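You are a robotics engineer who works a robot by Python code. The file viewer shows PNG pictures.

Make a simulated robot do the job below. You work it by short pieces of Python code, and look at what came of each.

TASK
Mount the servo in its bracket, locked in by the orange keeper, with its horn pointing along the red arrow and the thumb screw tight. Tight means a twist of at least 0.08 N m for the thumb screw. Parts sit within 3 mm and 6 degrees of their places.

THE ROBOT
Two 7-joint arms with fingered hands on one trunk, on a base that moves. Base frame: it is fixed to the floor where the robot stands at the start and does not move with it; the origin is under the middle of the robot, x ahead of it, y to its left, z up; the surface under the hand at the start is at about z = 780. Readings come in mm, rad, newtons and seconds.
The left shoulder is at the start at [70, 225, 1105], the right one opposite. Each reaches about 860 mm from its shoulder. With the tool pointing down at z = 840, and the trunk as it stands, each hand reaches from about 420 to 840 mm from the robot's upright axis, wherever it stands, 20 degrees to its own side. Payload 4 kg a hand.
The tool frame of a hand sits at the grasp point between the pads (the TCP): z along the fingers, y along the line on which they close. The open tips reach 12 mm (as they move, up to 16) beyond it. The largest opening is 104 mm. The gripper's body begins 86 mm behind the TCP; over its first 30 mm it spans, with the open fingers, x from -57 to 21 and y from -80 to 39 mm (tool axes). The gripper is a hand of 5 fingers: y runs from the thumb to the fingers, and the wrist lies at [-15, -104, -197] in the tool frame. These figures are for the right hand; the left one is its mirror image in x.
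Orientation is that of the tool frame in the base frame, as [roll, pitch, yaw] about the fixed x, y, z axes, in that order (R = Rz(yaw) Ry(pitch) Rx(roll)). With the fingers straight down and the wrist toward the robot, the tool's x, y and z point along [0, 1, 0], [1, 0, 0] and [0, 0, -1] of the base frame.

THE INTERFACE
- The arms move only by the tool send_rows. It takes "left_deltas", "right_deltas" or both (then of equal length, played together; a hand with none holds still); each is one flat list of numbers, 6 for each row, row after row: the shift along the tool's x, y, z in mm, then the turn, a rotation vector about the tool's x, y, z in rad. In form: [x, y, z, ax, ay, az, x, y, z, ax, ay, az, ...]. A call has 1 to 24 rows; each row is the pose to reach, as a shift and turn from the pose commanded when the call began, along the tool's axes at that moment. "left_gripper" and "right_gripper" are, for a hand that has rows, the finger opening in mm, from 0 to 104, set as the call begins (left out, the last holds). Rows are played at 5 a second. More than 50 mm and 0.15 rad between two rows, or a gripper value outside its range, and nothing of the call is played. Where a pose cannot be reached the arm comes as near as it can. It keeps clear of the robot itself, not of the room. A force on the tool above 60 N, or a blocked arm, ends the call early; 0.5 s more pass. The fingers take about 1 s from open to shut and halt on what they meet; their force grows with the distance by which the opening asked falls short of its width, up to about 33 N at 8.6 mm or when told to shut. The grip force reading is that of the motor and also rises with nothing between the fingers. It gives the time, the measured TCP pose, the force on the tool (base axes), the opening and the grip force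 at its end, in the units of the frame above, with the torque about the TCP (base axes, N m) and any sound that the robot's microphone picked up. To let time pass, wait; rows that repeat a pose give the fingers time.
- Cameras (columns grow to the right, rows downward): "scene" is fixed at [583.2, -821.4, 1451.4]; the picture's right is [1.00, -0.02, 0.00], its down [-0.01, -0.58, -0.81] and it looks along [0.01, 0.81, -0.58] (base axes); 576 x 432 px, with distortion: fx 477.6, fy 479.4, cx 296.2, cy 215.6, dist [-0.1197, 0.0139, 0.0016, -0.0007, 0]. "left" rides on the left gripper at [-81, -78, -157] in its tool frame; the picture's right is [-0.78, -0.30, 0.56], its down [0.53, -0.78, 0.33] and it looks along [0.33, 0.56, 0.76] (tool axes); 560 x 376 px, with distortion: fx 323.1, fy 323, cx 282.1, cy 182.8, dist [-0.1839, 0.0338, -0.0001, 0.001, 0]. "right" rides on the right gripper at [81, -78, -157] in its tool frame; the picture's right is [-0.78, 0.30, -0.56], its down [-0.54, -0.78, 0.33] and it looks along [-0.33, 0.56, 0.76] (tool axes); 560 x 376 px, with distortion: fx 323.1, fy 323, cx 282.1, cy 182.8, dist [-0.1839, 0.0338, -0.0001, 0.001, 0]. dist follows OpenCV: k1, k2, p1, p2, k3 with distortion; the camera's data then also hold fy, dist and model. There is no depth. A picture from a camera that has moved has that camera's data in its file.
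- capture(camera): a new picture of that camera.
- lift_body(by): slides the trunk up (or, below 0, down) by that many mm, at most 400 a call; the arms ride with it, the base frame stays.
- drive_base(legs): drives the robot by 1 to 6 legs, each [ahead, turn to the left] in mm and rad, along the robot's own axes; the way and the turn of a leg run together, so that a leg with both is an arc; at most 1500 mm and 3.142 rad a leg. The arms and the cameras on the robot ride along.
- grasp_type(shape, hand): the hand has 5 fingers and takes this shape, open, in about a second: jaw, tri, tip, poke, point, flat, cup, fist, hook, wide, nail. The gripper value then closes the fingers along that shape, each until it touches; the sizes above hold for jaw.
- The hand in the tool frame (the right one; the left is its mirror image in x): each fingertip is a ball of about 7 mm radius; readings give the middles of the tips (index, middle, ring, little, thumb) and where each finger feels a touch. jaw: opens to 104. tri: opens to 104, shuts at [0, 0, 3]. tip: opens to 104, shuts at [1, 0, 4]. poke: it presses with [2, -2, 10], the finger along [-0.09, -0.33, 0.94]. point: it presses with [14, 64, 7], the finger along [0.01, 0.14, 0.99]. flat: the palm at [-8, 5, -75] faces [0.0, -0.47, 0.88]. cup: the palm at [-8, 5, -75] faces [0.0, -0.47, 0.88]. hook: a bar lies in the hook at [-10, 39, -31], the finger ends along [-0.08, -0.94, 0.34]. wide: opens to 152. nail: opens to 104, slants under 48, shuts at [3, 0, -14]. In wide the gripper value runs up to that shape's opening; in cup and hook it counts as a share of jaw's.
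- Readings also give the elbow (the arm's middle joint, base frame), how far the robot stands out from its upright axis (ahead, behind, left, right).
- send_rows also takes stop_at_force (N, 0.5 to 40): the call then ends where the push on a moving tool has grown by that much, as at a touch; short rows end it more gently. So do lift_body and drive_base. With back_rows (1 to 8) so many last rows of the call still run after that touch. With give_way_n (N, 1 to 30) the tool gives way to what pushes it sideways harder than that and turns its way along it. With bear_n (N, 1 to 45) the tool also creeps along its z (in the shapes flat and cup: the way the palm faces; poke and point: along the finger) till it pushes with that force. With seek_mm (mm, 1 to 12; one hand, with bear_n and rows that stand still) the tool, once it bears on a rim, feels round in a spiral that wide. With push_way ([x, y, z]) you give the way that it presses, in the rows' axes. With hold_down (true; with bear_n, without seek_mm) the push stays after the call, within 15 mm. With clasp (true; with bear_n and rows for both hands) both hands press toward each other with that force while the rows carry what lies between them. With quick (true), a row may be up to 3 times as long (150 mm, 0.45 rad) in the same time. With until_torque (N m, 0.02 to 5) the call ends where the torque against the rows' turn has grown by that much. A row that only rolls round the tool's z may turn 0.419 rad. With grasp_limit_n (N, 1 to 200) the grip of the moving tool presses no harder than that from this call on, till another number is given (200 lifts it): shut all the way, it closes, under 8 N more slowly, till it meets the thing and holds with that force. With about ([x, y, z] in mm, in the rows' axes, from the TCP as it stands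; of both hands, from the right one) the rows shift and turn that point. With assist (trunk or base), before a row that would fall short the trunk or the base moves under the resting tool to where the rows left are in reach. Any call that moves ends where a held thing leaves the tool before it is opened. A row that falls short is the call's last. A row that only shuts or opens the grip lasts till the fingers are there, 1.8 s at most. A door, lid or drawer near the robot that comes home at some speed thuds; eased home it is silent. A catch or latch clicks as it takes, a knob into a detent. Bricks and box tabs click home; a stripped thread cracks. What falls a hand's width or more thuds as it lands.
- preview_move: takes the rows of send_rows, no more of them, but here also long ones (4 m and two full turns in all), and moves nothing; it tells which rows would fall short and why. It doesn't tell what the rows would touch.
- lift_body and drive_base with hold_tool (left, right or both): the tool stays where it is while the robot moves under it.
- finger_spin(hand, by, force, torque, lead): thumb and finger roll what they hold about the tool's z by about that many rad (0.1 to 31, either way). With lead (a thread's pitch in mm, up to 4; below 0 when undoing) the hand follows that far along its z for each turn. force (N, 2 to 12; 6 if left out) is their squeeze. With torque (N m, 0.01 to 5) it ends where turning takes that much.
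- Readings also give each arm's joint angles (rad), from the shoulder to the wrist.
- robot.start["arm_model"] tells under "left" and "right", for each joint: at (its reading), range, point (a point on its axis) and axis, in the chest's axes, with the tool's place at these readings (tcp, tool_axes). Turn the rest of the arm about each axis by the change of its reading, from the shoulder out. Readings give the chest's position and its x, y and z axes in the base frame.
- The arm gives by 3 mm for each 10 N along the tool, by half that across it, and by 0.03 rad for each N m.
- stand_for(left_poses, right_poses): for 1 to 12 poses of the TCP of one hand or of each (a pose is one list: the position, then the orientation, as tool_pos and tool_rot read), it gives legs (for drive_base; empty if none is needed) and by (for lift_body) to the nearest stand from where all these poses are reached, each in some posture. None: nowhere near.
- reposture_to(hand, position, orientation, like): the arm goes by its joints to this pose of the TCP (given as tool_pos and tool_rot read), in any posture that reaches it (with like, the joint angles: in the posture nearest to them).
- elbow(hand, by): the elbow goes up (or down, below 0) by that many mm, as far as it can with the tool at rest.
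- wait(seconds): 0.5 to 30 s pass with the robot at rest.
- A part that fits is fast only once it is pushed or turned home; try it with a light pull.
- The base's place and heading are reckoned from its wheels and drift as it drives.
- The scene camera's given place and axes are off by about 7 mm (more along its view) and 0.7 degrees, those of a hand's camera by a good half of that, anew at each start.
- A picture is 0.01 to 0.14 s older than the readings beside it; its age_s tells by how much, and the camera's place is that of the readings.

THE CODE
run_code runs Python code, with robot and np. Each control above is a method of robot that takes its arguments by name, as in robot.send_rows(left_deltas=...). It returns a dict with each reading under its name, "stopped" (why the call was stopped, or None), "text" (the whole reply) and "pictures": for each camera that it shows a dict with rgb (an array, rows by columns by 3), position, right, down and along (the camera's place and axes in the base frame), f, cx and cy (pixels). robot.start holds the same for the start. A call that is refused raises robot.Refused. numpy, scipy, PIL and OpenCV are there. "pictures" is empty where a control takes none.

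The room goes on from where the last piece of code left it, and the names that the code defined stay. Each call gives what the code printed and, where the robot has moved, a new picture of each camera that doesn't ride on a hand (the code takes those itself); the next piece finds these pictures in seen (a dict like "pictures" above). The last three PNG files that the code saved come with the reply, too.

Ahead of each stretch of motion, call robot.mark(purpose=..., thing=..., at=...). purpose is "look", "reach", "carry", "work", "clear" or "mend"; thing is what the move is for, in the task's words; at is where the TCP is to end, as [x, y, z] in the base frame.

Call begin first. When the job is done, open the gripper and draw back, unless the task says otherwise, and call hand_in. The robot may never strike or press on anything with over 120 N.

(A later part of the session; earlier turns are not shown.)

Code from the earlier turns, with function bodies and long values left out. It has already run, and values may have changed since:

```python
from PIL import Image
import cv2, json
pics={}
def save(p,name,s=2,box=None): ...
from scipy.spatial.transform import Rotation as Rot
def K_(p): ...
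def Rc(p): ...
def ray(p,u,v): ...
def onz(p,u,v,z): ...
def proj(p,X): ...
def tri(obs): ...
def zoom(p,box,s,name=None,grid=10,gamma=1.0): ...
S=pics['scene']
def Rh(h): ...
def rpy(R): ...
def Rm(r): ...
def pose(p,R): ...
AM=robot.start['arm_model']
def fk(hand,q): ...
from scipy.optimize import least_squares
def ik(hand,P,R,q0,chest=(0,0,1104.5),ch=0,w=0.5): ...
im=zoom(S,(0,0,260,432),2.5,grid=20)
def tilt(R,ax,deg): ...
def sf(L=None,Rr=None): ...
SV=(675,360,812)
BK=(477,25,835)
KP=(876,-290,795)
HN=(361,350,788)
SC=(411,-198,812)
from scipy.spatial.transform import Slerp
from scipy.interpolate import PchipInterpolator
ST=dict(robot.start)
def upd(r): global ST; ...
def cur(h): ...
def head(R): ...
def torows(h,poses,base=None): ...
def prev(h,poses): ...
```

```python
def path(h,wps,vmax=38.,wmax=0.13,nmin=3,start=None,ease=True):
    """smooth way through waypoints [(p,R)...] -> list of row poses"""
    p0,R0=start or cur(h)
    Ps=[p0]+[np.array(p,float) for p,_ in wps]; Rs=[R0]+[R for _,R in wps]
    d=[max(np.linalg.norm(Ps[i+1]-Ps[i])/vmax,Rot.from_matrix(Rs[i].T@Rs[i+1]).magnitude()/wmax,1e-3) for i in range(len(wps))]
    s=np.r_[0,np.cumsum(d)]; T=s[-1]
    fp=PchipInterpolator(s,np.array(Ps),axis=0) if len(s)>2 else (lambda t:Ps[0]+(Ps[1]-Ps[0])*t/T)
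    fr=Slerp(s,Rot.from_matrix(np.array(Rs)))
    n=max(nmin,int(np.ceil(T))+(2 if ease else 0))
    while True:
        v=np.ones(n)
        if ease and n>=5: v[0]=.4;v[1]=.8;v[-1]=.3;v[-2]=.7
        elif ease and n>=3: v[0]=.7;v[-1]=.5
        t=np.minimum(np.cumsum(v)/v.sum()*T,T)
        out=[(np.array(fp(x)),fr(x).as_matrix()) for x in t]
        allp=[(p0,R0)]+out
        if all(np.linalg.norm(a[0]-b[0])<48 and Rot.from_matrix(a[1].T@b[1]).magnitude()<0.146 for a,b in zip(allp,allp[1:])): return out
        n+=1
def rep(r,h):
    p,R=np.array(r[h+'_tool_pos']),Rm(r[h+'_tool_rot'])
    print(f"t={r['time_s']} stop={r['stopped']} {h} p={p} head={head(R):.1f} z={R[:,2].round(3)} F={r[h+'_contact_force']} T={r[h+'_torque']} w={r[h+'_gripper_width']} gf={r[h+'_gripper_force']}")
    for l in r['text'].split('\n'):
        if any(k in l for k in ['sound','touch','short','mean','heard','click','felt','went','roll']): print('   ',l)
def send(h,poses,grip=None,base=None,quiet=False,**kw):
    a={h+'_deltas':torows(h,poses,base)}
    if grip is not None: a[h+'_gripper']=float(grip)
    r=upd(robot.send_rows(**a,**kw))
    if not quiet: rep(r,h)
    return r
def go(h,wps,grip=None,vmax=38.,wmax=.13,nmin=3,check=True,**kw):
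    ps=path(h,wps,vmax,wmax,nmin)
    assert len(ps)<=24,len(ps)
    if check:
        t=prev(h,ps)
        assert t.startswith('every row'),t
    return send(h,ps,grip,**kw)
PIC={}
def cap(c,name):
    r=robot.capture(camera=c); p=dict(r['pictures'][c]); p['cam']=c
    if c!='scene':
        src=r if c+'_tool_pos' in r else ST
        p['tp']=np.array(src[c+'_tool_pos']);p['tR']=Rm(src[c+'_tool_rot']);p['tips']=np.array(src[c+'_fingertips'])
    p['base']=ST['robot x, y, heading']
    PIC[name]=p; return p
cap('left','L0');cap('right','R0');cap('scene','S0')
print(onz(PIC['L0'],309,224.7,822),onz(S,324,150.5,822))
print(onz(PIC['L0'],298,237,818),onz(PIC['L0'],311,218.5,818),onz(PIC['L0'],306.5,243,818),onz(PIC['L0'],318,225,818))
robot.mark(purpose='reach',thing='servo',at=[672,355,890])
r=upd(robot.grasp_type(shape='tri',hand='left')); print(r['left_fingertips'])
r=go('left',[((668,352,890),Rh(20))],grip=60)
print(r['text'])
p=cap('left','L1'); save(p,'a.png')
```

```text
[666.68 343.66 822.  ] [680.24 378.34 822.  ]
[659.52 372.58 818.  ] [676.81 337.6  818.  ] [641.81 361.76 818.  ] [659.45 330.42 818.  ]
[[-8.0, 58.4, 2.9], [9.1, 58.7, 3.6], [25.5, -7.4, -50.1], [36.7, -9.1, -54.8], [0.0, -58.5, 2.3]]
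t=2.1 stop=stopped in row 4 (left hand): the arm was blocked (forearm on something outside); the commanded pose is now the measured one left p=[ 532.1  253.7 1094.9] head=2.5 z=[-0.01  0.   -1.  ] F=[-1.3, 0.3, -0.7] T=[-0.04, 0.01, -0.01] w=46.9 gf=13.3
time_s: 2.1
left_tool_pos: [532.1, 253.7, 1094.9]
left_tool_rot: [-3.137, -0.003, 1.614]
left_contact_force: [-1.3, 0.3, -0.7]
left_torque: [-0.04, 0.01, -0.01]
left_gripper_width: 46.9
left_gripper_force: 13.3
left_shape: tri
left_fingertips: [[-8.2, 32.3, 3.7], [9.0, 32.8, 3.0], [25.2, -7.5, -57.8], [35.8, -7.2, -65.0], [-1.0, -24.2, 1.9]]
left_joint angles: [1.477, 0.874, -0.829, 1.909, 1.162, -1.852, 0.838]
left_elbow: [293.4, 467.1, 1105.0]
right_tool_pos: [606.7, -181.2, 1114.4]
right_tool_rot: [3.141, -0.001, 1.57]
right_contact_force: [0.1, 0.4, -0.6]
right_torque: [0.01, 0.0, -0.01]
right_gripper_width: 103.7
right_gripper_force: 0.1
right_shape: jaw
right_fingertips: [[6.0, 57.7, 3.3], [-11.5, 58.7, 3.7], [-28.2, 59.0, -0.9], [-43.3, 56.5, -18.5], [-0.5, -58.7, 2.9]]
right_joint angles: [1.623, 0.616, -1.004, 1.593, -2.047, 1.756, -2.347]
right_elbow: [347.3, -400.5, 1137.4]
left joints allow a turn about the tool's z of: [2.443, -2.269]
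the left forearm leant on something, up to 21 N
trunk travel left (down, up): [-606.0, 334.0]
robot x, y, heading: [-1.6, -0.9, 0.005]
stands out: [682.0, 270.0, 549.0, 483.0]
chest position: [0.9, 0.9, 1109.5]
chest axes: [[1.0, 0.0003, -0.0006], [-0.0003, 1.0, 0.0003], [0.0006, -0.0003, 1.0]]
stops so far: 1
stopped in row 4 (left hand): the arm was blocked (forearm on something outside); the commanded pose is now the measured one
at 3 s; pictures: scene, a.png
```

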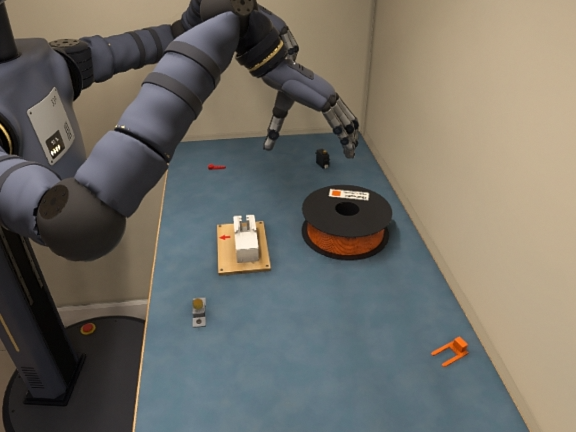

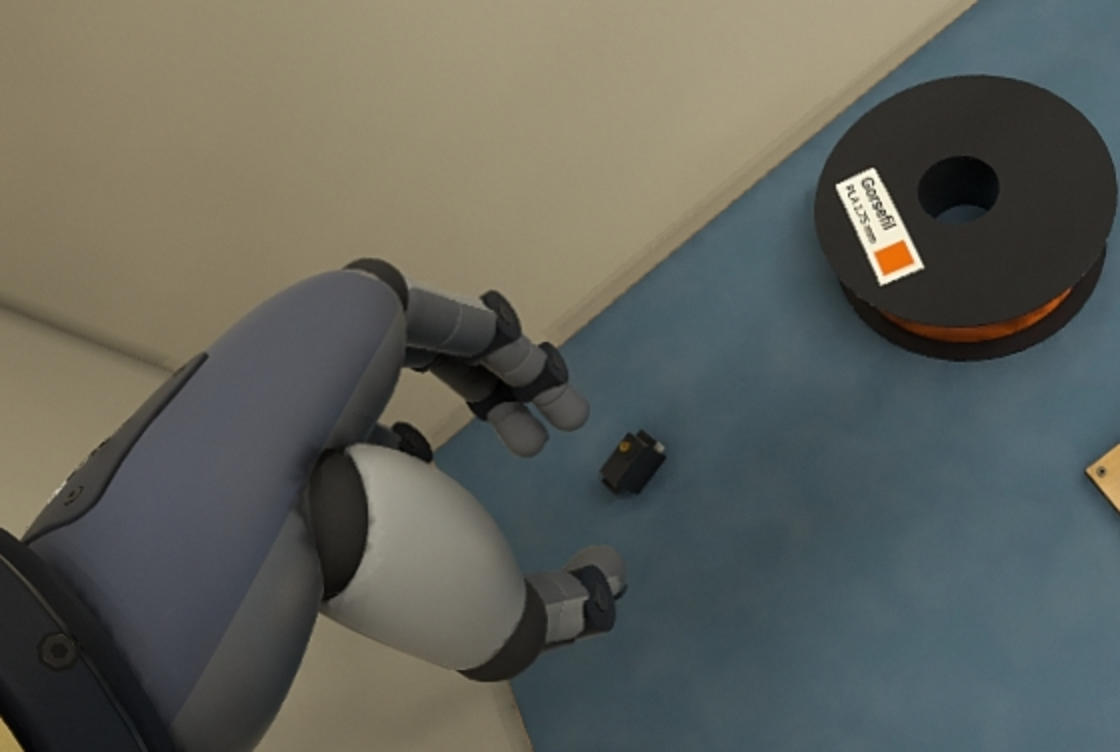

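```python
print('torso bottom',[ (y,(S['position']+ray(S,47,247)*(y-S['position'][1])/ray(S,47,247)[1]).round()) for y in (-130,-80,0)])
print('wall foot',onz(S,60,318,0),onz(S,140,312,0),'table end',onz(S,185,141.5,780),onz(S,330,133.5,780))
def walld(p): return (549+(p[0]-285)*0.1334-p[1])*0.991
WO={'left':np.array([15,-104,-197.]),'right':np.array([-15,-104,-197.])}
def shoulder(h,b): 
    c,s=np.cos(b[2]),np.sin(b[2]); y=225 if h=='left' else -225
    return np.array([b[0]+70*c-y*s,b[1]+70*s+y*c,1107.])
def elbow_worst(h,b,P,R):
    s=shoulder(h,b); w=np.array(P)+R@WO[h]; d=np.linalg.norm(w-s); u=(w-s)/d
    if d>641: return d,999
    a=(330.6**2-310.6**2+d*d)/(2*d); r=np.sqrt(max(330.6**2-a*a,0)); n=np.array([-0.132,0.991,0])
    m=n-u*(u@n); e=s+u*a+r*m/np.linalg.norm(m)
    return d,walld(e)
SV=(660,350,810)
def rel(b,P,R):
    b0=ST['robot x, y, heading']; Z=Rot.from_euler('z',b0[2]-b[2]).as_matrix()
    return Z@(np.array(P,float)-[b[0],b[1],0])+[b0[0],b0[1],0],Z@R
def prevb(h,b,poses): return prev(h,[rel(b,P,R) for P,R in poses]).split('\n')[0][:170]
for b in [(100,-150,15),(130,-170,15),(120,-200,10),(140,-200,0),(100,-200,25),(150,-150,5)]:
    b=(b[0],b[1],np.radians(b[2]))
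    print(b)
    print('  L',[np.round(elbow_worst('left',b,P,Rh(hh))) for P,hh in [(SV,20),((660,350,900),20),((560,200,930),-70),(BK,186),(HN,89),(HN,-91),(BK,-84)]])
    print('  R',[np.round(elbow_worst('right',b,P,R)[0]) for P,R in [(KP,Rh(27)),(KP,Rh(-63)),(KP,tilt(Rh(-63),'y',20)),((485,-30,835),Rh(186)),((485,-30,835),Rh(-84))]])
    print('  servo+',prevb('left',b,[((660,350,900),Rh(20)),(SV,Rh(20)),((660,350,900),Rh(20)),((600,250,930),Rh(70)),((520,120,930),Rh(130)),((477,25,900),Rh(186)),(BK,Rh(186))]))
    print('  servo-',prevb('left',b,[((660,350,900),Rh(20)),(SV,Rh(20)),((660,350,900),Rh(20)),((600,250,930),Rh(-45)),((520,120,930),Rh(-110)),((477,25,900),Rh(186)),(BK,Rh(186))]))
    print('  K1',prevb('right',b,[((876,-290,860),Rh(27)),(KP,Rh(27)),((850,-290,900),Rh(27)),((485,-50,900),Rh(-84)),((485,-50,835),Rh(-84)),((480,-10,835),Rh(-84))]))
    for t in (0,20): print('  K2',t,prevb('right',b,[((876,-290,860),tilt(Rh(-63),'y',t)),(KP,tilt(Rh(-63),'y',t)),((850,-290,900),tilt(Rh(-63),'y',t)),((485,-50,900),tilt(Rh(186),'y',t)),((485,-50,835),tilt(Rh(186),'y',t)),((480,-10,835),tilt(Rh(186),'y',t))]))
    print('  horn',prevb('left',b,[((361,350,900),Rh(89)),(HN,Rh(89)),((361,350,900),Rh(89)),((420,200,930),Rh(0)),((477,25,900),Rh(-84)),(BK,Rh(-84))]))
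    print('  horn2',prevb('left',b,[((361,350,900),Rh(-91)),(HN,Rh(-91)),((361,350,900),Rh(-91)),((420,200,930),Rh(0)),((477,25,900),Rh(96)),(BK,Rh(96))]))
    print('  screwL',prevb('left',b,[((411,-198,900),Rh(-90)),(SC,Rh(-90)),((411,-198,900),Rh(-90)),((477,25,900),Rh(-84)),(BK,Rh(-84))]))
```

```text
np.float64(505.0), np.float64(487.0)]
  servo+ left hand would fall short: row 6, 7 (row 6: joint 3, 7 at its end (1 is at the shoulder); short by 91.0 mm and 0.82 rad; another posture of the arm reaches the last pose
  servo- left hand would fall short: row 6, 7 (row 6: joint 3, 7 at its end (1 is at the shoulder); short by 19.0 mm and 0.908 rad; another posture of the arm reaches the last pos
  K1 every row is in reach
  K2 0 right hand would fall short: row 4, 5, 6 (row 4: joint 7 at its end (1 is at the shoulder); short by 216.0 mm and 2.164 rad; another posture of the arm reaches the last p
  K2 20 right hand would fall short: row 4, 5, 6 (row 4: joint 7 at its end (1 is at the shoulder); short by 227.0 mm and 2.286 rad; another posture of the arm reaches the last p
  horn left hand would fall short: row 4 (row 4: joint 4 at its end (1 is at the shoulder); short by 95.0 mm and 0.908 rad; another posture of the arm reaches the last pose; wit
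  horn2 left hand would fall short: row 5 (row 5: joint 4 at its end (1 is at the shoulder); short by 179.0 mm and 1.606 rad; another posture of the arm reaches the last pose; wi
  screwL every row is in reach
(130, -170, np.float64(0.2617993877991494))
  L [array([504., 171.]), array([494., 166.]), array([465., 160.]), array([451., 293.]), array([299., 129.]), array([472., 129.]), array([356., 184.])]
  R [np.float64(547.0), np.float64(595.0), np.float64(535.0), np.float64(498.0), np.float64(491.0)]
  servo+ left hand would fall short: row 6, 7 (row 6: joint 3, 7 at its end (1 is at the shoulder); short by 98.0 mm and 0.89 rad; another posture of the arm reaches the last pose
  servo- left hand would fall short: row 6, 7 (row 6: joint 3, 7 at its end (1 is at the shoulder); short by 20.0 mm and 0.977 rad; another posture of the arm reaches the last pos
  K1 every row is in reach
  K2 0 right hand would fall short: row 4, 5, 6 (row 4: joint 7 at its end (1 is at the shoulder); short by 206.0 mm and 2.059 rad; another posture of the arm reaches the last p
  K2 20 right hand would fall short: row 4, 5, 6 (row 4: joint 7 at its end (1 is at the shoulder); short by 217.0 mm and 2.182 rad; another posture of the arm reaches the last p
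  horn left hand would fall short: row 4, 5 (row 4: joint 4 at its end (1 is at the shoulder); short by 123.0 mm and 1.169 rad; another posture of the arm reaches the last pose;
  horn2 left hand would fall short: row 4, 5, 6 (row 4: joint 4 at its end (1 is at the shoulder); short by 6.0 mm and 0.052 rad; another posture of the arm reaches the last pose
  screwL every row is in reach
(120, -200, np.float64(0.17453292519943295))
  L [array([513., 197.]), array([503., 193.]), array([473., 186.]), array([439., 299.]), array([313., 163.]), array([493., 162.]), array([353., 200.])]
  R [np.float64(577.0), np.float64(633.0), np.float64(572.0), np.float64(546.0), np.float64(539.0)]
  servo+ left hand would fall short: row 6, 7 (row 6: joint 3, 7 at its end (1 is at the shoulder); short by 105.0 mm and 0.942 rad; another posture of the arm reaches the last po
  servo- left hand would fall short: row 6, 7 (row 6: joint 3, 7 at its end (1 is at the shoulder); short by 25.0 mm and 1.169 rad; another posture of the arm reaches the last pos
  K1 right hand would fall short: row 6 (row 6: the arm would meet the robot's body; short by 12.0 mm and 0.0 rad; no clear posture reaches the last pose from here; it does wi
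  K2 0 right hand would fall short: row 4, 5, 6 (row 4: joint 7 at its end (1 is at the shoulder); short by 209.0 mm and 2.077 rad; another posture of the arm reaches the last p
  K2 20 right hand would fall short: row 4, 5, 6 (row 4: joint 7 at its end (1 is at the shoulder); short by 221.0 mm and 2.199 rad; no clear posture reaches the last pose from h
  horn left hand would fall short: row 4 (row 4: joint 4 at its end (1 is at the shoulder); short by 81.0 mm and 0.75 rad; another posture of the arm reaches the last pose; with
  horn2 left hand would fall short: row 5, 6 (row 5: joint 4 at its end (1 is at the shoulder); short by 179.0 mm and 1.606 rad; another posture of the arm reaches the last pose;
  screwL every row is in reach
(140, -200, np.float64(0.0))
  L [array([472., 192.]), array([461., 189.]), array([431., 186.]), array([380., 283.]), array([286., 190.]), array([476., 182.]), array([300., 195.])]
  R [np.float64(596.0), np.float64(655.0), np.float64(593.0), np.float64(570.0), np.float64(561.0)]
  servo+ left hand would fall short: row 5, 6, 7 (row 5: joint 3, 7 at its end (1 is at the shoulder); short by 27.0 mm and 0.192 rad; another posture of the arm reaches the last 
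  servo- every row is in reach
  K1 right hand would fall short: row 4, 5, 6 (row 4: the arm would meet the robot's body; short by 52.0 mm and 0.244 rad; no clear posture reaches the last pose from here; it
  K2 0 right hand would fall short: row 1, 2, 6 (row 1: the arm is stretched; short by 3.0 mm and 0.017 rad; the last pose is in reach with the trunk moved by -50.0 mm; with ass
  K2 20 right hand would fall short: row 4, 5, 6 (row 4: the arm would meet the robot's body; short by 198.0 mm and 0.89 rad; no clear posture reaches the last pose from here; it
  horn left hand would fall short: row 4, 5, 6 (row 4: joint 4 at its end (1 is at the shoulder); short by 140.0 mm and 1.326 rad; another posture of the arm reaches the last po
  horn2 left hand would fall short: row 4, 5, 6 (row 4: joint 4 at its end (1 is at the shoulder); short by 12.0 mm and 0.122 rad; another posture of the arm reaches the last pos
  screwL left hand would fall short: row 4 (row 4: joint 4 at its end (1 is at the shoulder); short by 173.0 mm and 0.087 rad; another posture of the arm reaches the last pose; wi
(100, -200, np.float64(0.4363323129985824))
  L [array([580., 238.]), array([571., 230.]), array([542., 217.]), array([519., 339.]), array([369., 156.]), array([536., 161.]), array([430., 224.])]
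  R [np.float64(544.0), np.float64(594.0), np.float64(534.0), np.float64(500.0), np.float64(495.0)]
  servo+ left hand would fall short: row 6, 7 (row 6: joint 3, 7 at its end (1 is at the shoulder); short by 67.0 mm and 0.611 rad; another posture of the arm reaches the last pos
  servo- left hand would fall short: row 6, 7 (row 6: joint 3, 7 at its end (1 is at the shoulder); short by 15.0 mm and 0.698 rad; another posture of the arm reaches the last pos
  K1 every row is in reach
  K2 0 right hand would fall short: row 4, 5, 6 (row 4: joint 7 at its end (1 is at the shoulder); short by 199.0 mm and 2.025 rad; another posture of the arm reaches the last p
  K2 20 right hand would fall short: row 4, 5, 6 (row 4: joint 7 at its end (1 is at the shoulder); short by 216.0 mm and 2.164 rad; another posture of the arm reaches the last p
  horn every row is in reach
  horn2 every row is in reach
  screwL every row is in reach
(150, -150, np.float64(0.08726646259971647))
  L [array([446., 142.]), array([435., 138.]), array([406., 135.]), array([394., 270.]), array([251., 126.]), array([431., 127.]), array([295., 163.])]
  R [np.float64(563.0), np.float64(610.0), np.float64(550.0), np.float64(509.0), np.float64(497.0)]
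  servo+ left hand would fall short: row 5, 6, 7 (row 5: joint 3, 7 at its end (1 is at the shoulder); short by 29.0 mm and 0.209 rad; another posture of the arm reaches the last 
  servo- left hand would fall short: row 6 (row 6: joint 4 at its end (1 is at the shoulder); short by 80.0 mm and 3.752 rad; another posture of the arm reaches the last pose; wit
  K1 every row is in reach
  K2 0 every row is in reach
  K2 20 every row is in reach
  horn left hand would fall short: row 1, 2, 3, 4, 5, 6 (row 1: joint 4 at its end (1 is at the shoulder); short by 141.0 mm and 0.489 rad; another posture of the arm reaches th
  horn2 left hand would fall short: row 4, 5, 6 (row 4: joint 4 at its end (1 is at the shoulder); short by 40.0 mm and 0.384 rad; another posture of the arm reaches the last pos
  screwL every row is in reach
at 3 s; pictures: scene
```

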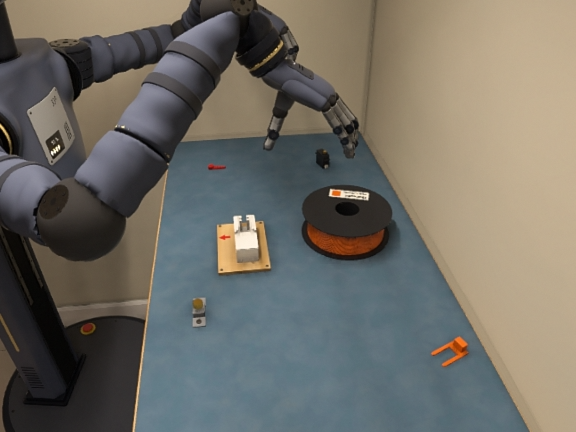

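```python
import time
R0p=PIC['R0']
print('table right end',onz(R0p,357,207,780),onz(R0p,341,374,780),'green',onz(R0p,435,366,0),onz(R0p,435,366,400),ray(R0p,435,366), 'upper right',ray(R0p,555,235),ray(R0p,555,20))
t0=time.time()
def ok(s): return 'OK' if s.startswith('every') else s.split('short: ')[1][:45]
for bx,by in [(80,-170),(110,-150),(110,-190),(70,-210)]:
    for th in (-10,-20,-30):
        b=(bx,by,np.radians(th))
        print((bx,by,th),shoulder('left',b)[:2].round(),[np.round(elbow_worst('left',b,P,Rh(hh))).tolist() for P,hh in [(SV,20),((600,250,930),-45),(BK,186)]],
          ok(prevb('left',b,[((660,350,900),Rh(20)),(SV,Rh(20)),((660,350,900),Rh(20)),((600,250,930),Rh(-45)),((520,120,930),Rh(-110)),((477,25,900),Rh(186)),(BK,Rh(186)),(BK,Rh(176))])))
    for th in (20,30):
        b=(bx,by,np.radians(th))
        print((bx,by,th),[np.round(elbow_worst('left',b,P,Rh(hh))).tolist() for P,hh in [(HN,89),(HN,-91)]],
        'K1',ok(prevb('right',b,[((876,-290,860),Rh(27)),(KP,Rh(27)),((850,-290,900),Rh(27)),((485,-50,900),Rh(-84)),((485,-50,835),Rh(-84)),((480,-10,835),Rh(-84))])),
        'horn',ok(prevb('left',b,[((361,350,900),Rh(89)),(HN,Rh(89)),((361,350,900),Rh(89)),((450,200,930),Rh(0)),((477,25,900),Rh(-84)),(BK,Rh(-84))])),
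        'horn2',ok(prevb('left',b,[((361,350,900),Rh(-91)),(HN,Rh(-91)),((361,350,900),Rh(-91)),((450,200,930),Rh(0)),((477,25,900),Rh(96)),(BK,Rh(96))])))
print(time.time()-t0)
zoom(R0p,(300,180,560,376),4,'a.png',grid=20)
```

```text
table right end [ 949.06 -515.55  780.  ] [ 592.83 -570.42  780.  ] green [  934.17 -2135.84     0.  ] [  806.07 -1494.83   400.  ] [ 0.17 -0.84 -0.52] upper right [ 0.49 -0.85 -0.19] [ 0.86 -0.51  0.02]
(80, -170, -10) [188.  39.] [[479.0, 182.0], [457.0, 172.0], [401.0, 284.0]] OK
(80, -170, -20) [223.  17.] [[468.0, 198.0], [447.0, 192.0], [367.0, 282.0]] OK
(80, -170, -30) [253. -10.] [[466.0, 223.0], [447.0, 220.0], [339.0, 285.0]] OK
(80, -170, 20) [[351.0, 127.0], [511.0, 127.0]] K1 OK horn OK horn2 OK
(80, -170, 30) [[387.0, 136.0], [541.0, 138.0]] K1 OK horn OK horn2 OK
(110, -150, -10) [218.  59.] [[444.0, 158.0], [422.0, 151.0], [374.0, 270.0]] OK
(110, -150, -20) [253.  37.] [[433.0, 177.0], [411.0, 173.0], [338.0, 268.0]] OK
(110, -150, -30) [283.  10.] [[432.0, 204.0], [412.0, 204.0], [308.0, 271.0]] OK
(110, -150, 20) [[318.0, 109.0], [478.0, 106.0]] K1 OK horn OK horn2 OK
(110, -150, 30) [[353.0, 116.0], [507.0, 113.0]] K1 OK horn OK horn2 OK
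(110, -190, -10) [218.  19.] [[470.0, 197.0], [449.0, 190.0], [372.0, 283.0]] OK
(110, -190, -20) [253.  -3.] [[461.0, 216.0], [441.0, 212.0], [339.0, 282.0]] OK
(110, -190, -30) [283. -30.] [[462.0, 244.0], [445.0, 243.0], [312.0, 288.0]] OK
(110, -190, 20) [[340.0, 145.0], [509.0, 147.0]] K1 OK horn OK horn2 OK
(110, -190, 30) [[373.0, 151.0], [537.0, 155.0]] K1 OK horn OK horn2 OK
(70, -210, -10) [178.  -1.] [[512.0, 223.0], [491.0, 213.0], [411.0, 303.0]] OK
(70, -210, -20) [213. -23.] [[502.0, 239.0], [482.0, 232.0], [379.0, 302.0]] OK
(70, -210, -30) [243. -50.] [[502.0, 264.0], [484.0, 259.0], [354.0, 308.0]] OK
(70, -210, 20) [[381.0, 164.0], [548.0, 170.0]] K1 OK horn OK horn2 OK
(70, -210, 30) [[415.0, 172.0], [577.0, 186.0]] K1 OK horn OK horn2 OK
7.162504196166992
at 3 s; pictures: scene, a.png
```

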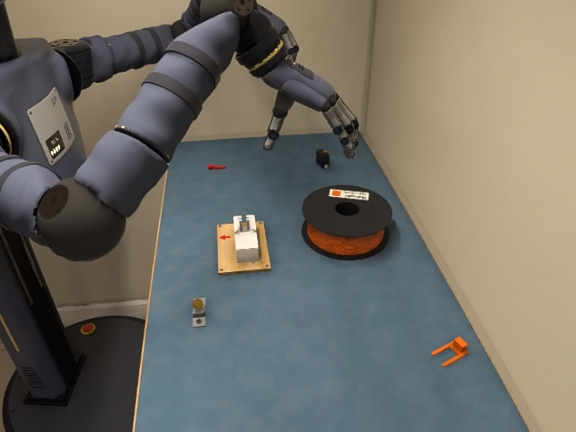

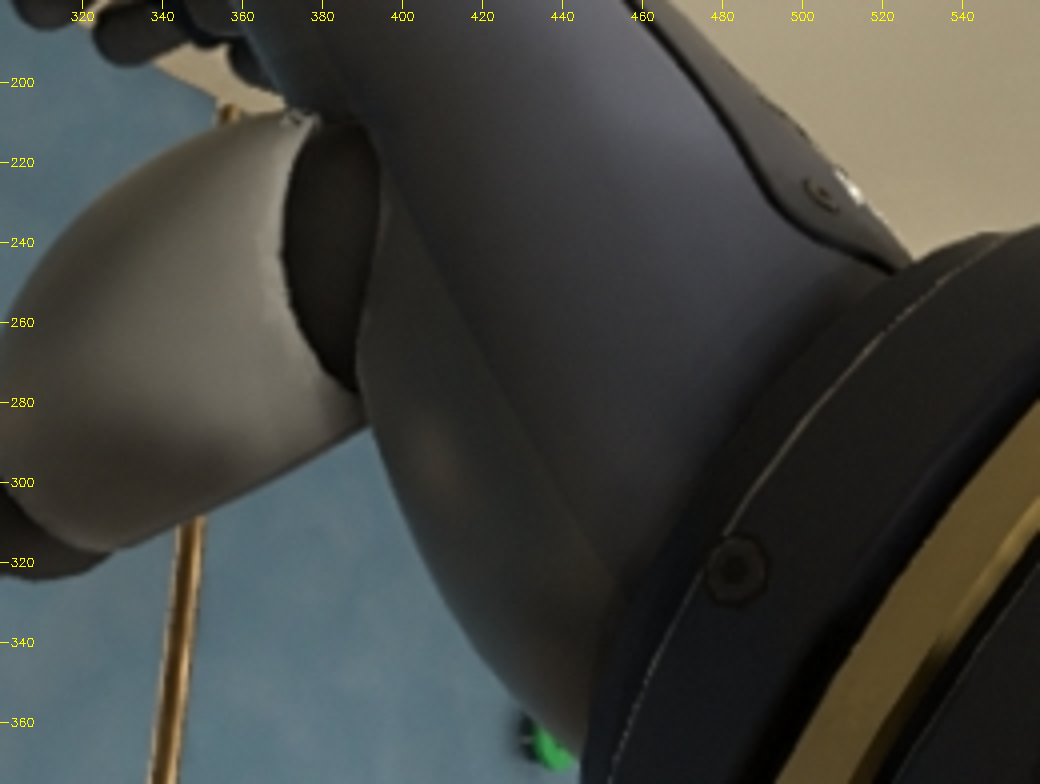

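```python
robot.mark(purpose='reach',thing='servo',at=[660,350,890])
r=upd(robot.drive_base(legs=[[0,float(np.radians(-59.3))],[215,0],[0,float(np.radians(47))]]))
print(r['text'])
p=cap('left','L2'); save(p,'a.png'); p=cap('right','R2'); save(p,'b.png'); cap('scene','S2');
```

```text
time_s: 9.1
left_tool_pos: [671.1, -47.8, 1095.1]
left_tool_rot: [-3.136, -0.005, 1.408]
left_contact_force: [0.2, -0.1, -0.3]
left_torque: [0.01, -0.01, -0.02]
left_gripper_width: 58.1
left_gripper_force: 0.1
left_shape: tri
left_fingertips: [[-9.2, 36.2, 4.2], [7.4, 37.3, 2.6], [24.9, -7.2, -55.3], [35.7, -8.4, -62.2], [-0.1, -38.1, 3.4]]
left_joint angles: [1.477, 0.874, -0.826, 1.906, 1.164, -1.854, 0.834]
left_elbow: [482.0, 214.4, 1103.9]
right_tool_pos: [654.9, -488.7, 1113.4]
right_tool_rot: [-3.14, -0.001, 1.367]
right_contact_force: [0.1, -0.4, -0.5]
right_torque: [0.04, 0.01, 0.0]
right_gripper_width: 104.0
right_gripper_force: 0.1
right_shape: jaw
right_fingertips: [[6.0, 57.7, 3.3], [-11.5, 58.7, 3.7], [-28.2, 59.0, -0.9], [-43.3, 56.5, -18.5], [-0.5, -58.7, 2.9]]
right_joint angles: [1.625, 0.618, -1.005, 1.592, -2.047, 1.754, -2.349]
right_elbow: [358.2, -653.0, 1136.4]
trunk travel left (down, up): [-606.0, 334.0]
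robot x, y, heading: [99.0, -185.7, -0.204]
stands out: [682.0, 270.0, 548.0, 483.0]
chest position: [99.8, -187.6, 1110.9]
chest axes: [[0.9791, -0.2035, -0.0002], [0.2035, 0.9791, 0.0006], [0.0001, -0.0006, 1.0]]
stops so far: 1
at 9 s; pictures: scene, a.png, b.png
```

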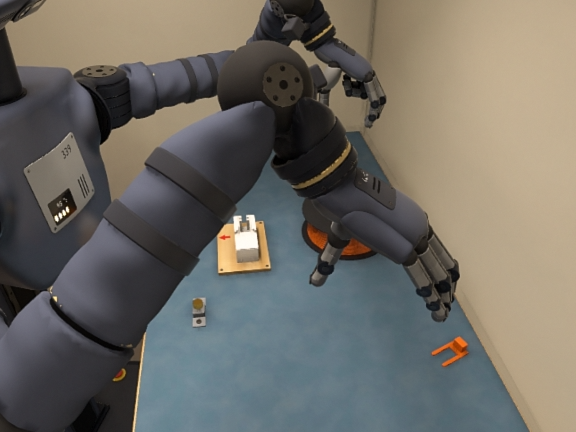

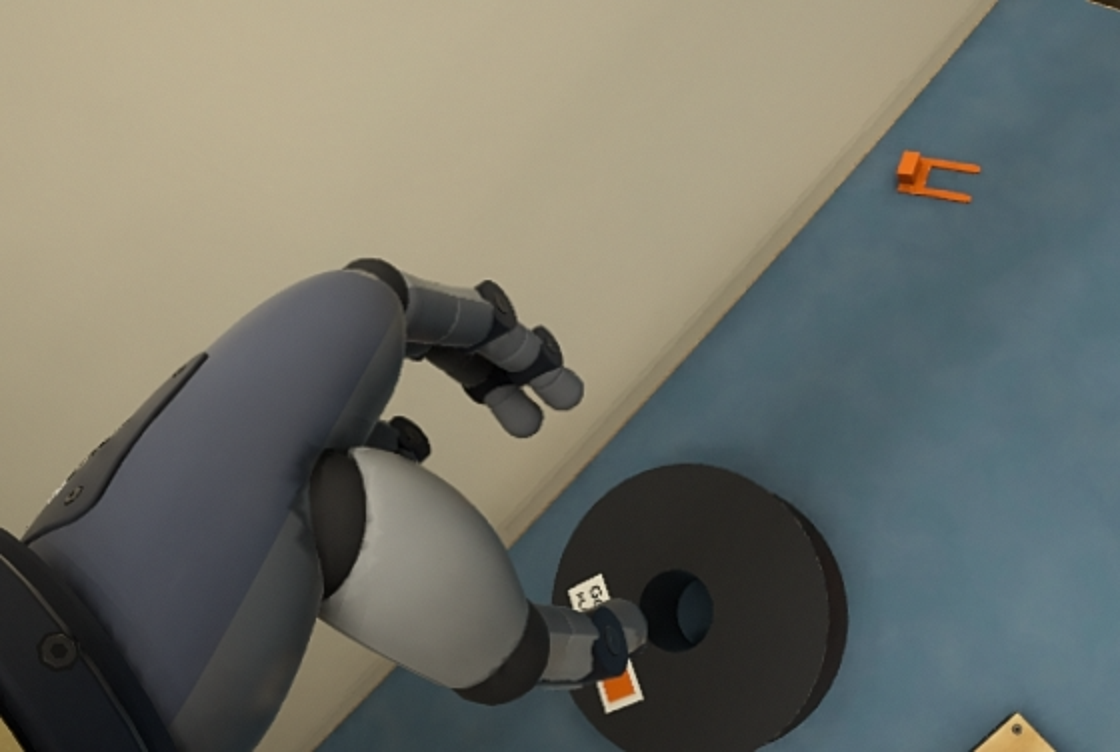

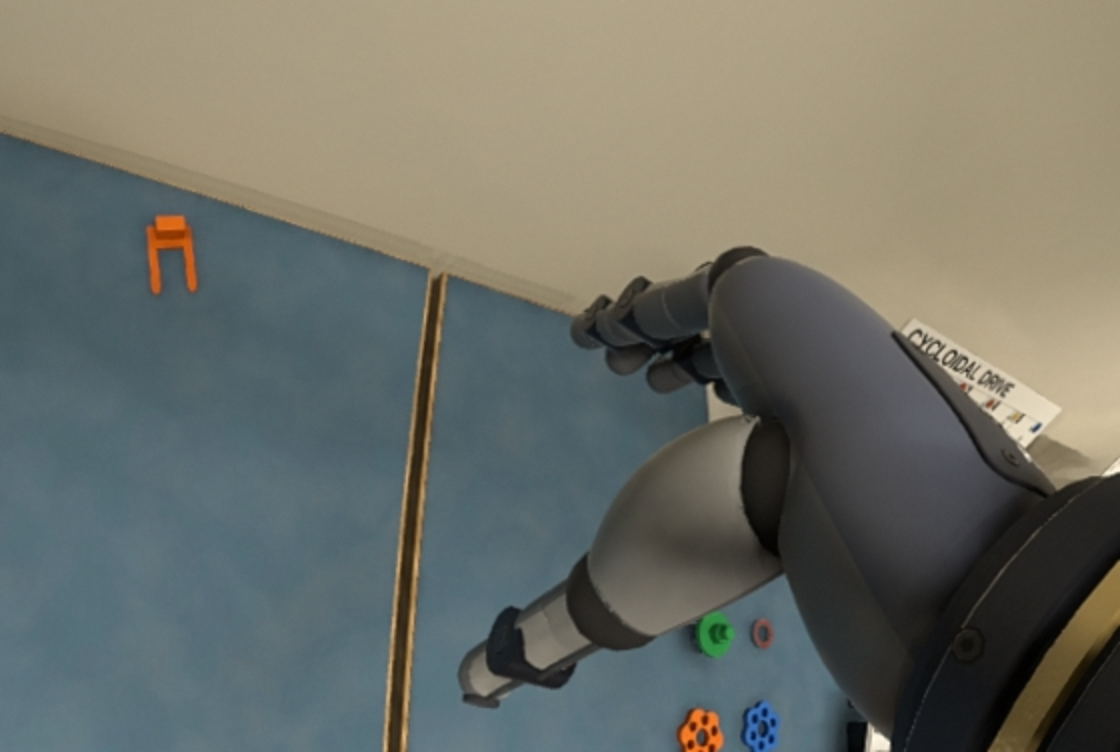

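```python
print(onz(PIC['L2'],508.5,364.7,790),onz(PIC['L0'],528.5,228.2,790),onz(PIC['L1'],550.5,235.5,790))
print(onz(PIC['L2'],485,100,782),onz(PIC['R2'],78,145,782),onz(PIC['R0'],269,204.5,782))
print(ok(prevb('left',ST['robot x, y, heading'],[((660,350,900),Rh(20)),(SV,Rh(20)),((660,350,900),Rh(20)),((600,250,930),Rh(-45)),((520,120,930),Rh(-110)),((477,25,900),Rh(186)),(BK,Rh(186)),(BK,Rh(176))])))
robot.mark(purpose='reach',thing='servo',at=[660,350,880])
r=go('left',[((660,350,880),Rh(20))],grip=60)
print(r['left_elbow'],walld(r['left_elbow']),r['left_joint angles'])
p=cap('left','L3'); save(p,'a.png')
```

```text
[512.2  -89.53 790.  ] [499.87  63.31 790.  ] [501.17  64.08 790.  ]
[ 804.18 -311.18  782.  ] [ 816.37 -316.62  782.  ] [ 823.88 -305.36  782.  ]
OK
t=12.4 stop=None left p=[659.9 349.6 880.6] head=19.5 z=[-0.  0. -1.] F=[0.2, -0.4, 0.2] T=[-0.02, 0.02, -0.01] w=58.4 gf=0.0
[254.9, 344.5, 1144.6] 198.68029805999996 [0.871, 1.759, -1.096, 1.651, 1.295, -0.792, 0.653]
at 12 s; pictures: scene, a.png
```

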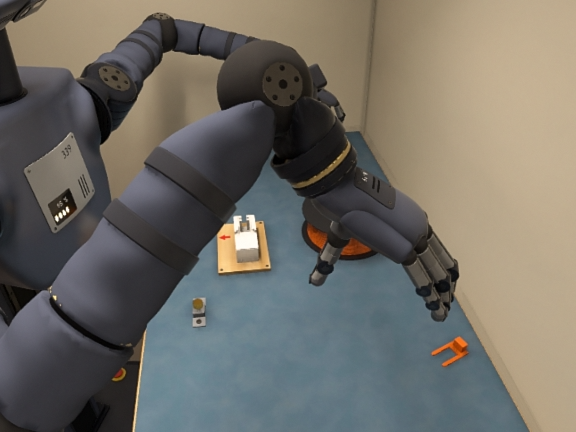

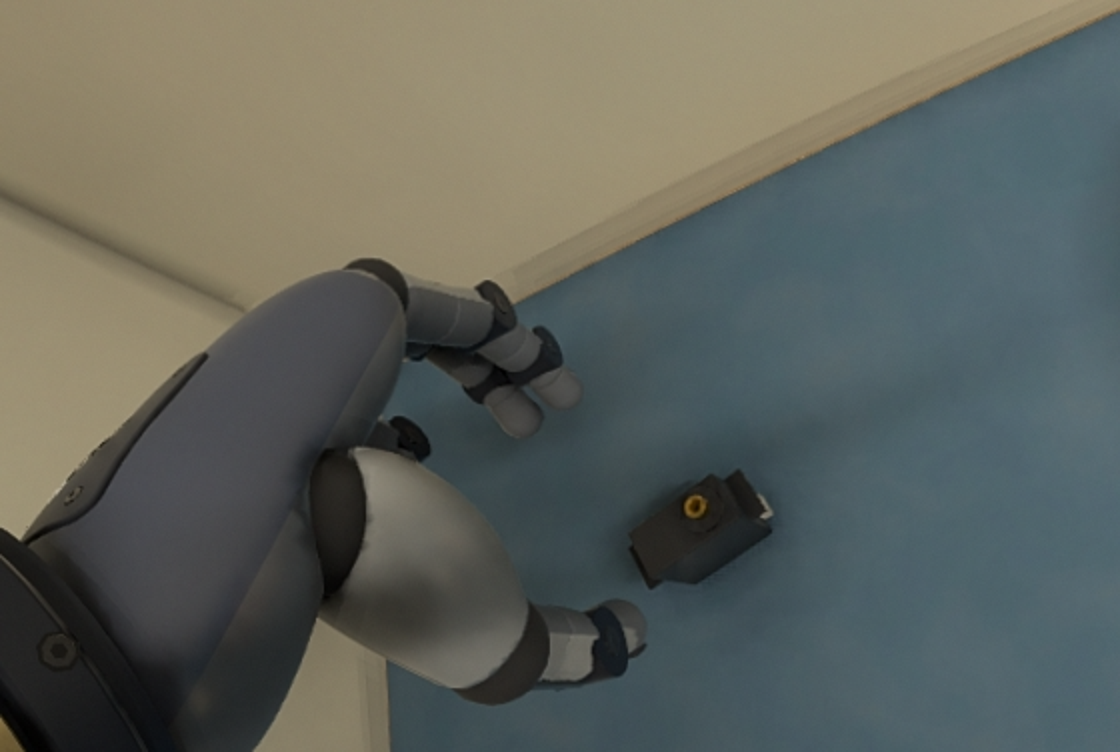

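```python
p=PIC['L3']
zoom(p,(305,225,395,305),12,'a.png',gamma=.5)
im=zoom(p,(225,160,335,340),6,gamma=.7)
for t in p['tips'][[0,1,4]]:
    X=p['tp']+p['tR']@t; u,v=proj(p,X)[0]; d=np.linalg.norm(X-p['position'])
    cv2.circle(im,(int((u-225+.5)*6),int((v-160+.5)*6)),int(7*323/d*6),(0,255,0),1)
Image.fromarray(im).save('b.png')
print(p['tR'].T@(p['position']-p['tp']), p['tR'].T@Rc(p))
```

```text
[ -79.96  -78.42 -157.98] [[-0.78  0.53  0.33]
 [-0.3  -0.78  0.55]
 [ 0.56  0.33  0.76]]
at 12 s; pictures: a.png, b.png
```

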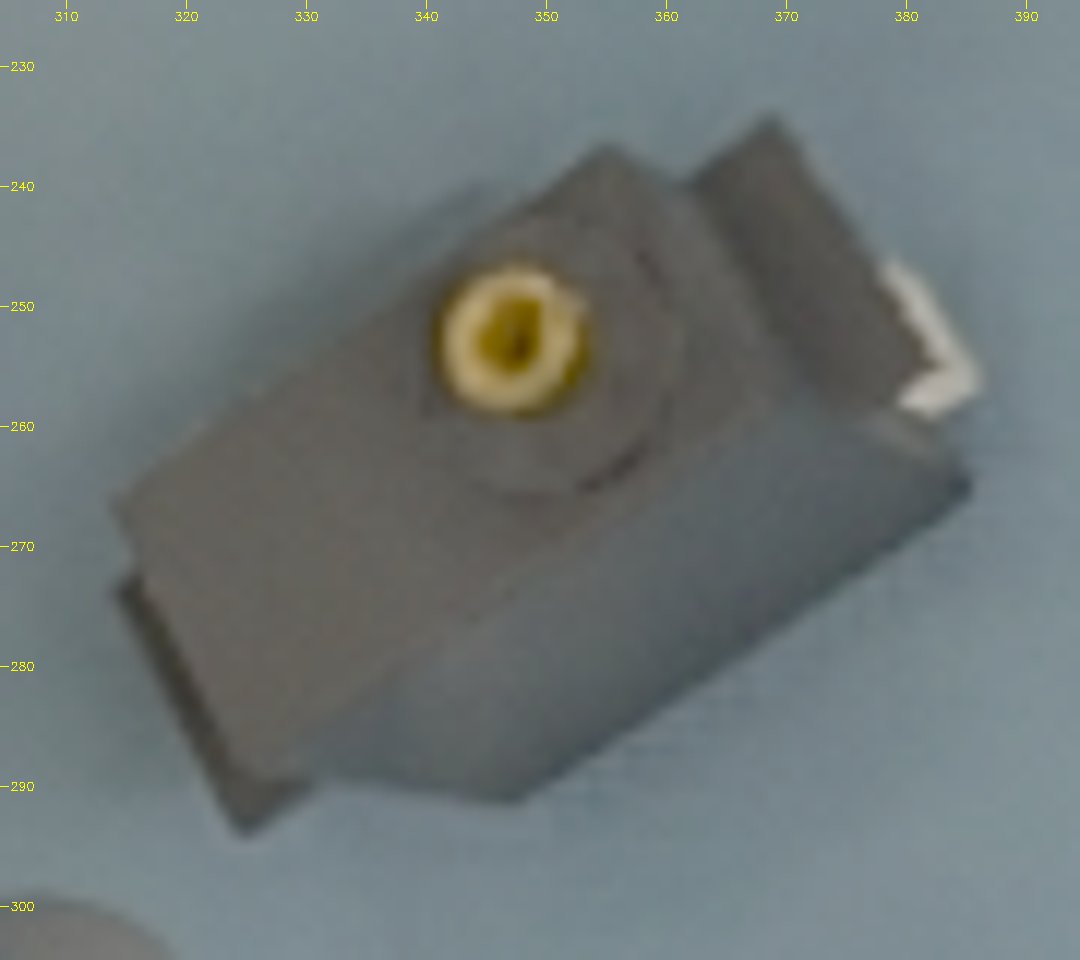

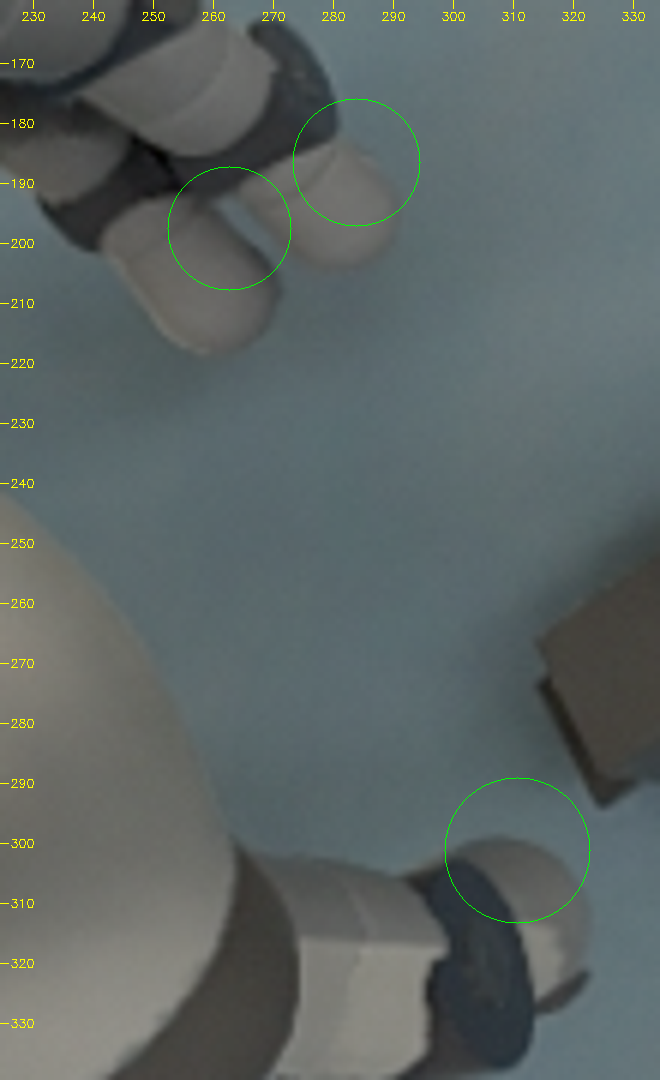

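```python
for n in ['L0','L1','L2','L3','R0','R2']:
    p=PIC[n]; print(n,p['tR'].T@(p['position']-p['tp']),(p['tR'].T@Rc(p)).T.round(4).tolist(),p['tips'][[0,1,4]].tolist())
from scipy.ndimage import map_coordinates, gaussian_filter
def edgepts(p,c,r0,r1,a0,a1,n=24,sig=.6):
    I=gaussian_filter(p['rgb'].astype(float),(sig,sig,0)); pts=[]
    rr=np.arange(r0,r1,.1)
    for a in np.radians(np.linspace(a0,a1,n)):
        u=c[0]+rr*np.cos(a); v=c[1]+rr*np.sin(a)
        pr=np.array([map_coordinates(I[...,k],[v,u],order=3) for k in range(3)])
        g=np.linalg.norm(np.gradient(pr,axis=1),axis=0); i=g.argmax(); pts.append((u[i],v[i]))
    return np.array(pts)
def circ(pts,r=None):
    c0=pts.mean(0)
    if r is None:
        s=least_squares(lambda x:np.linalg.norm(pts-x[:2],axis=1)-x[2],np.r_[c0,8],loss='soft_l1',f_scale=.3); return s.x
    s=least_squares(lambda x:np.linalg.norm(pts-x,axis=1)-r,c0,loss='soft_l1',f_scale=.3); return np.r_[s.x,r]
def tiles(lst,name,half=22,s=8,gamma=.7,per=4):
    T=[]
    for n,(u,v),*ex in lst:
        u=int(u);v=int(v); box=(u-half,v-half,u+half,v+half); im=zoom(PIC[n],box,s,gamma=gamma)
        cv2.putText(im,n,(30,im.shape[0]-8),0,.5,(255,255,255),1)
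        for e in ex:
            cv2.circle(im,(int((e[0]-box[0]+.5)*s),int((e[1]-box[1]+.5)*s)),int(e[2]*s),(0,255,0),1)
        T.append(im)
    while len(T)%per: T.append(np.zeros_like(T[0]))
    Image.fromarray(np.vstack([np.hstack(T[i:i+per]) for i in range(0,len(T),per)])).save(name)
tiles([('L0',(266,172)),('L0',(320,353)),('L1',(282,204)),('L1',(260,215)),('L1',(300,286)),('L2',(280,194)),('L2',(260,207)),('L2',(310,313)),('R0',(296,165)),('R0',(314,176)),('R0',(244,338)),('R2',(244,338))],'a.png')
```

```text
L0 [ -82.78  -77.81 -157.45] [[-0.7763, -0.2956, 0.5569], [0.5351, -0.776, 0.334], [0.3333, 0.5572, 0.7606]] [[-5.7, 57.8, 3.0], [10.7, 58.7, 4.5], [0.0, -58.5, 2.3]]
L1 [ -82.14  -78.57 -158.29] [[-0.7748, -0.2965, 0.5584], [0.5365, -0.7758, 0.3322], [0.3346, 0.557, 0.7601]] [[-8.2, 32.3, 3.7], [9.0, 32.8, 3.0], [-1.0, -24.2, 1.9]]
L2 [ -82.11  -78.07 -158.78] [[-0.7764, -0.2976, 0.5555], [0.535, -0.7769, 0.3318], [0.3328, 0.5549, 0.7625]] [[-9.2, 36.2, 4.2], [7.4, 37.3, 2.6], [-0.1, -38.1, 3.4]]
L3 [ -79.96  -78.42 -157.98] [[-0.7772, -0.296, 0.5553], [0.5334, -0.7779, 0.332], [0.3337, 0.5542, 0.7625]] [[-9.2, 36.2, 4.2], [7.4, 37.3, 2.6], [-0.1, -38.1, 3.4]]
R0 [  81.59  -78.77 -156.87] [[-0.7753, 0.298, -0.5569], [-0.5358, -0.7771, 0.3302], [-0.3342, 0.5544, 0.7622]] [[6.0, 57.7, 3.3], [-11.5, 58.7, 3.7], [-0.5, -58.7, 2.9]]
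R2 [  81.65  -76.83 -158.  ] [[-0.7758, 0.295, -0.5576], [-0.5345, -0.7767, 0.3329], [-0.3349, 0.5564, 0.7604]] [[6.0, 57.7, 3.3], [-11.5, 58.7, 3.7], [-0.5, -58.7, 2.9]]
at 12 s; pictures: a.png
```

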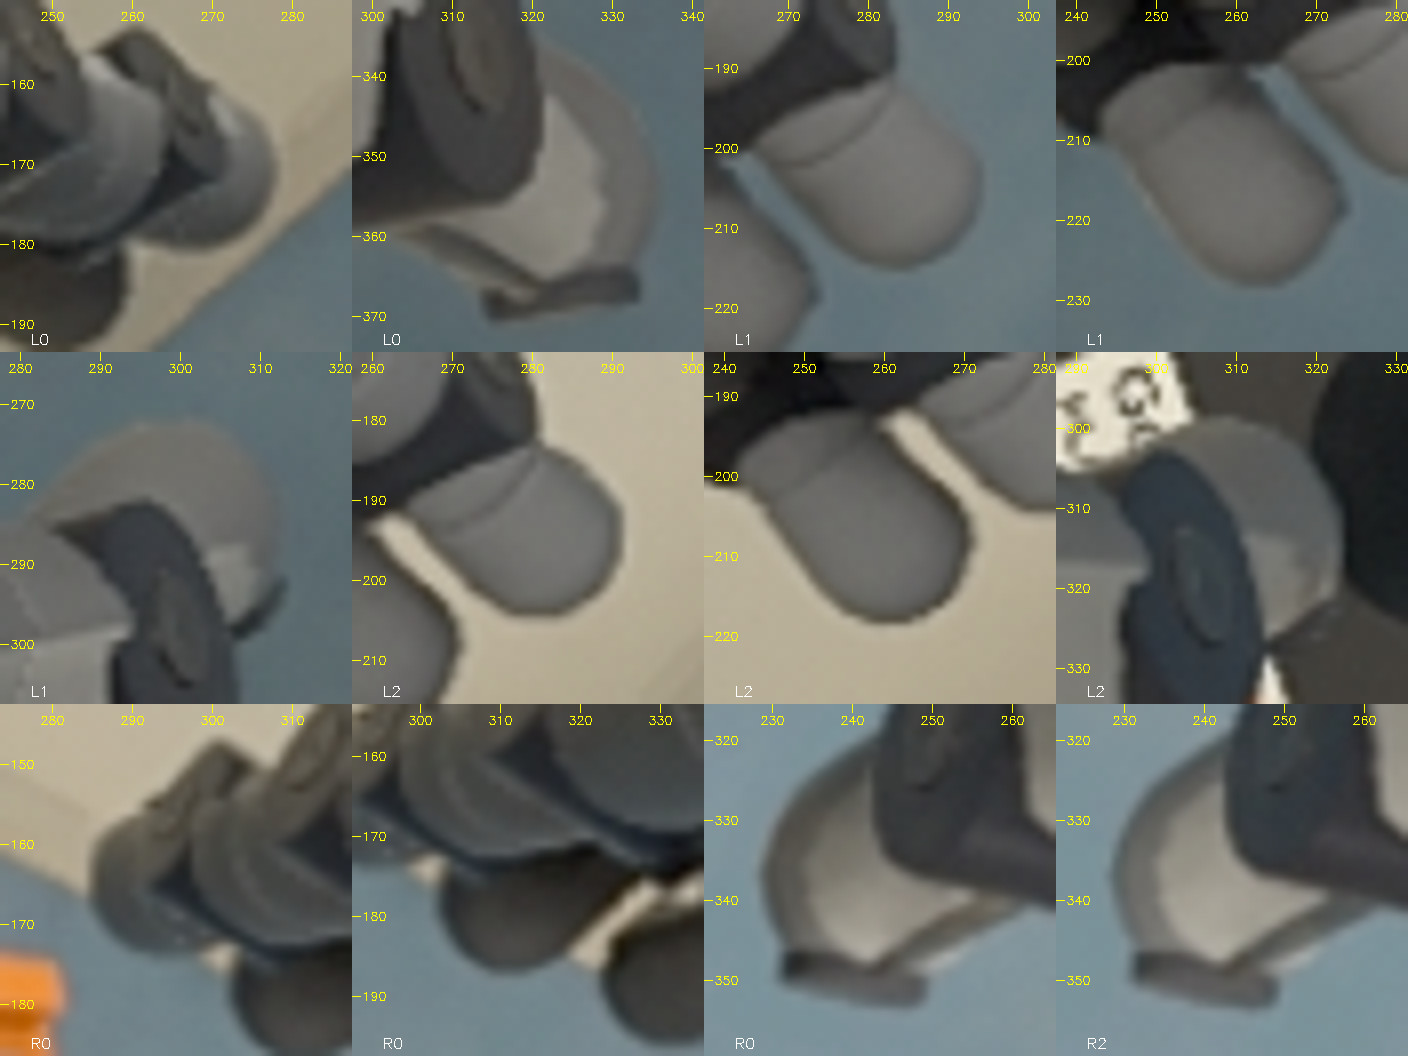

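```python
TIP=[]  # (pic, finger index, u, v, r)
def addtip(n,k,c,r,a0,a1):
    e=edgepts(PIC[n],c,r-2.5,r+2.5,a0,a1); x=circ(e); 
    p=PIC[n]; t=p['tips'][k]; cam=np.array([-81 if p['cam']=='left' else 81,-78,-157]); d=np.linalg.norm(t-cam)
    print(n,k,x,'r mm',round(x[2]*d/323,2),'nominal',proj(p,p['tp']+p['tR']@t)[0])
    TIP.append((n,k,*x)); return (n,x[:2],x)
T=[addtip('L0',0,(267,170.5),10.5,-30,120),addtip('L0',4,(321,352),15,-75,40),addtip('L1',0,(283.5,204),10.7,-40,140),addtip('L1',1,(262.5,217.5),10.5,-30,140),
addtip('L1',4,(298,286),14,-130,10),addtip('L2',0,(280.5,194),10.7,-50,140),addtip('L2',1,(260.5,208),10.5,-30,140),addtip('L2',4,(309,313),14.3,-110,25),
addtip('R0',0,(294.5,164),10,80,220),addtip('R0',1,(312,177),10,70,190),addtip('R0',4,(244,337),15.5,150,250)]
tiles(T,'a.png')
```

```text
L0 0 [267.49 170.52  10.57] r mm 7.3 nominal [266.8  167.77]
L0 4 [319.52 354.13  16.57] r mm 9.22 nominal [318.69 341.64]
L1 0 [283.57 204.63  10.81] r mm 6.96 nominal [282.56 194.3 ]
L1 1 [262.74 217.73  10.59] r mm 7.03 nominal [261.77 206.89]
L1 4 [298.41 286.11  14.25] r mm 8.2 nominal [300.68 279.45]
L2 0 [280.82 194.45  10.55] r mm 6.87 nominal [281.97 189.37]
L2 1 [260.53 208.16  10.5 ] r mm 7.01 nominal [261.   200.36]
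L2 4 [307.05 314.78  16.27] r mm 9.27 nominal [308.5  303.68]
R0 0 [294.2  164.57   9.61] r mm 6.64 nominal [296.7  164.49]
R0 1 [311.56 177.94   9.3 ] r mm 6.63 nominal [315.42 177.3 ]
R0 4 [246.29 337.68  17.39] r mm 9.72 nominal [245.07 338.47]
at 12 s; pictures: a.png
```

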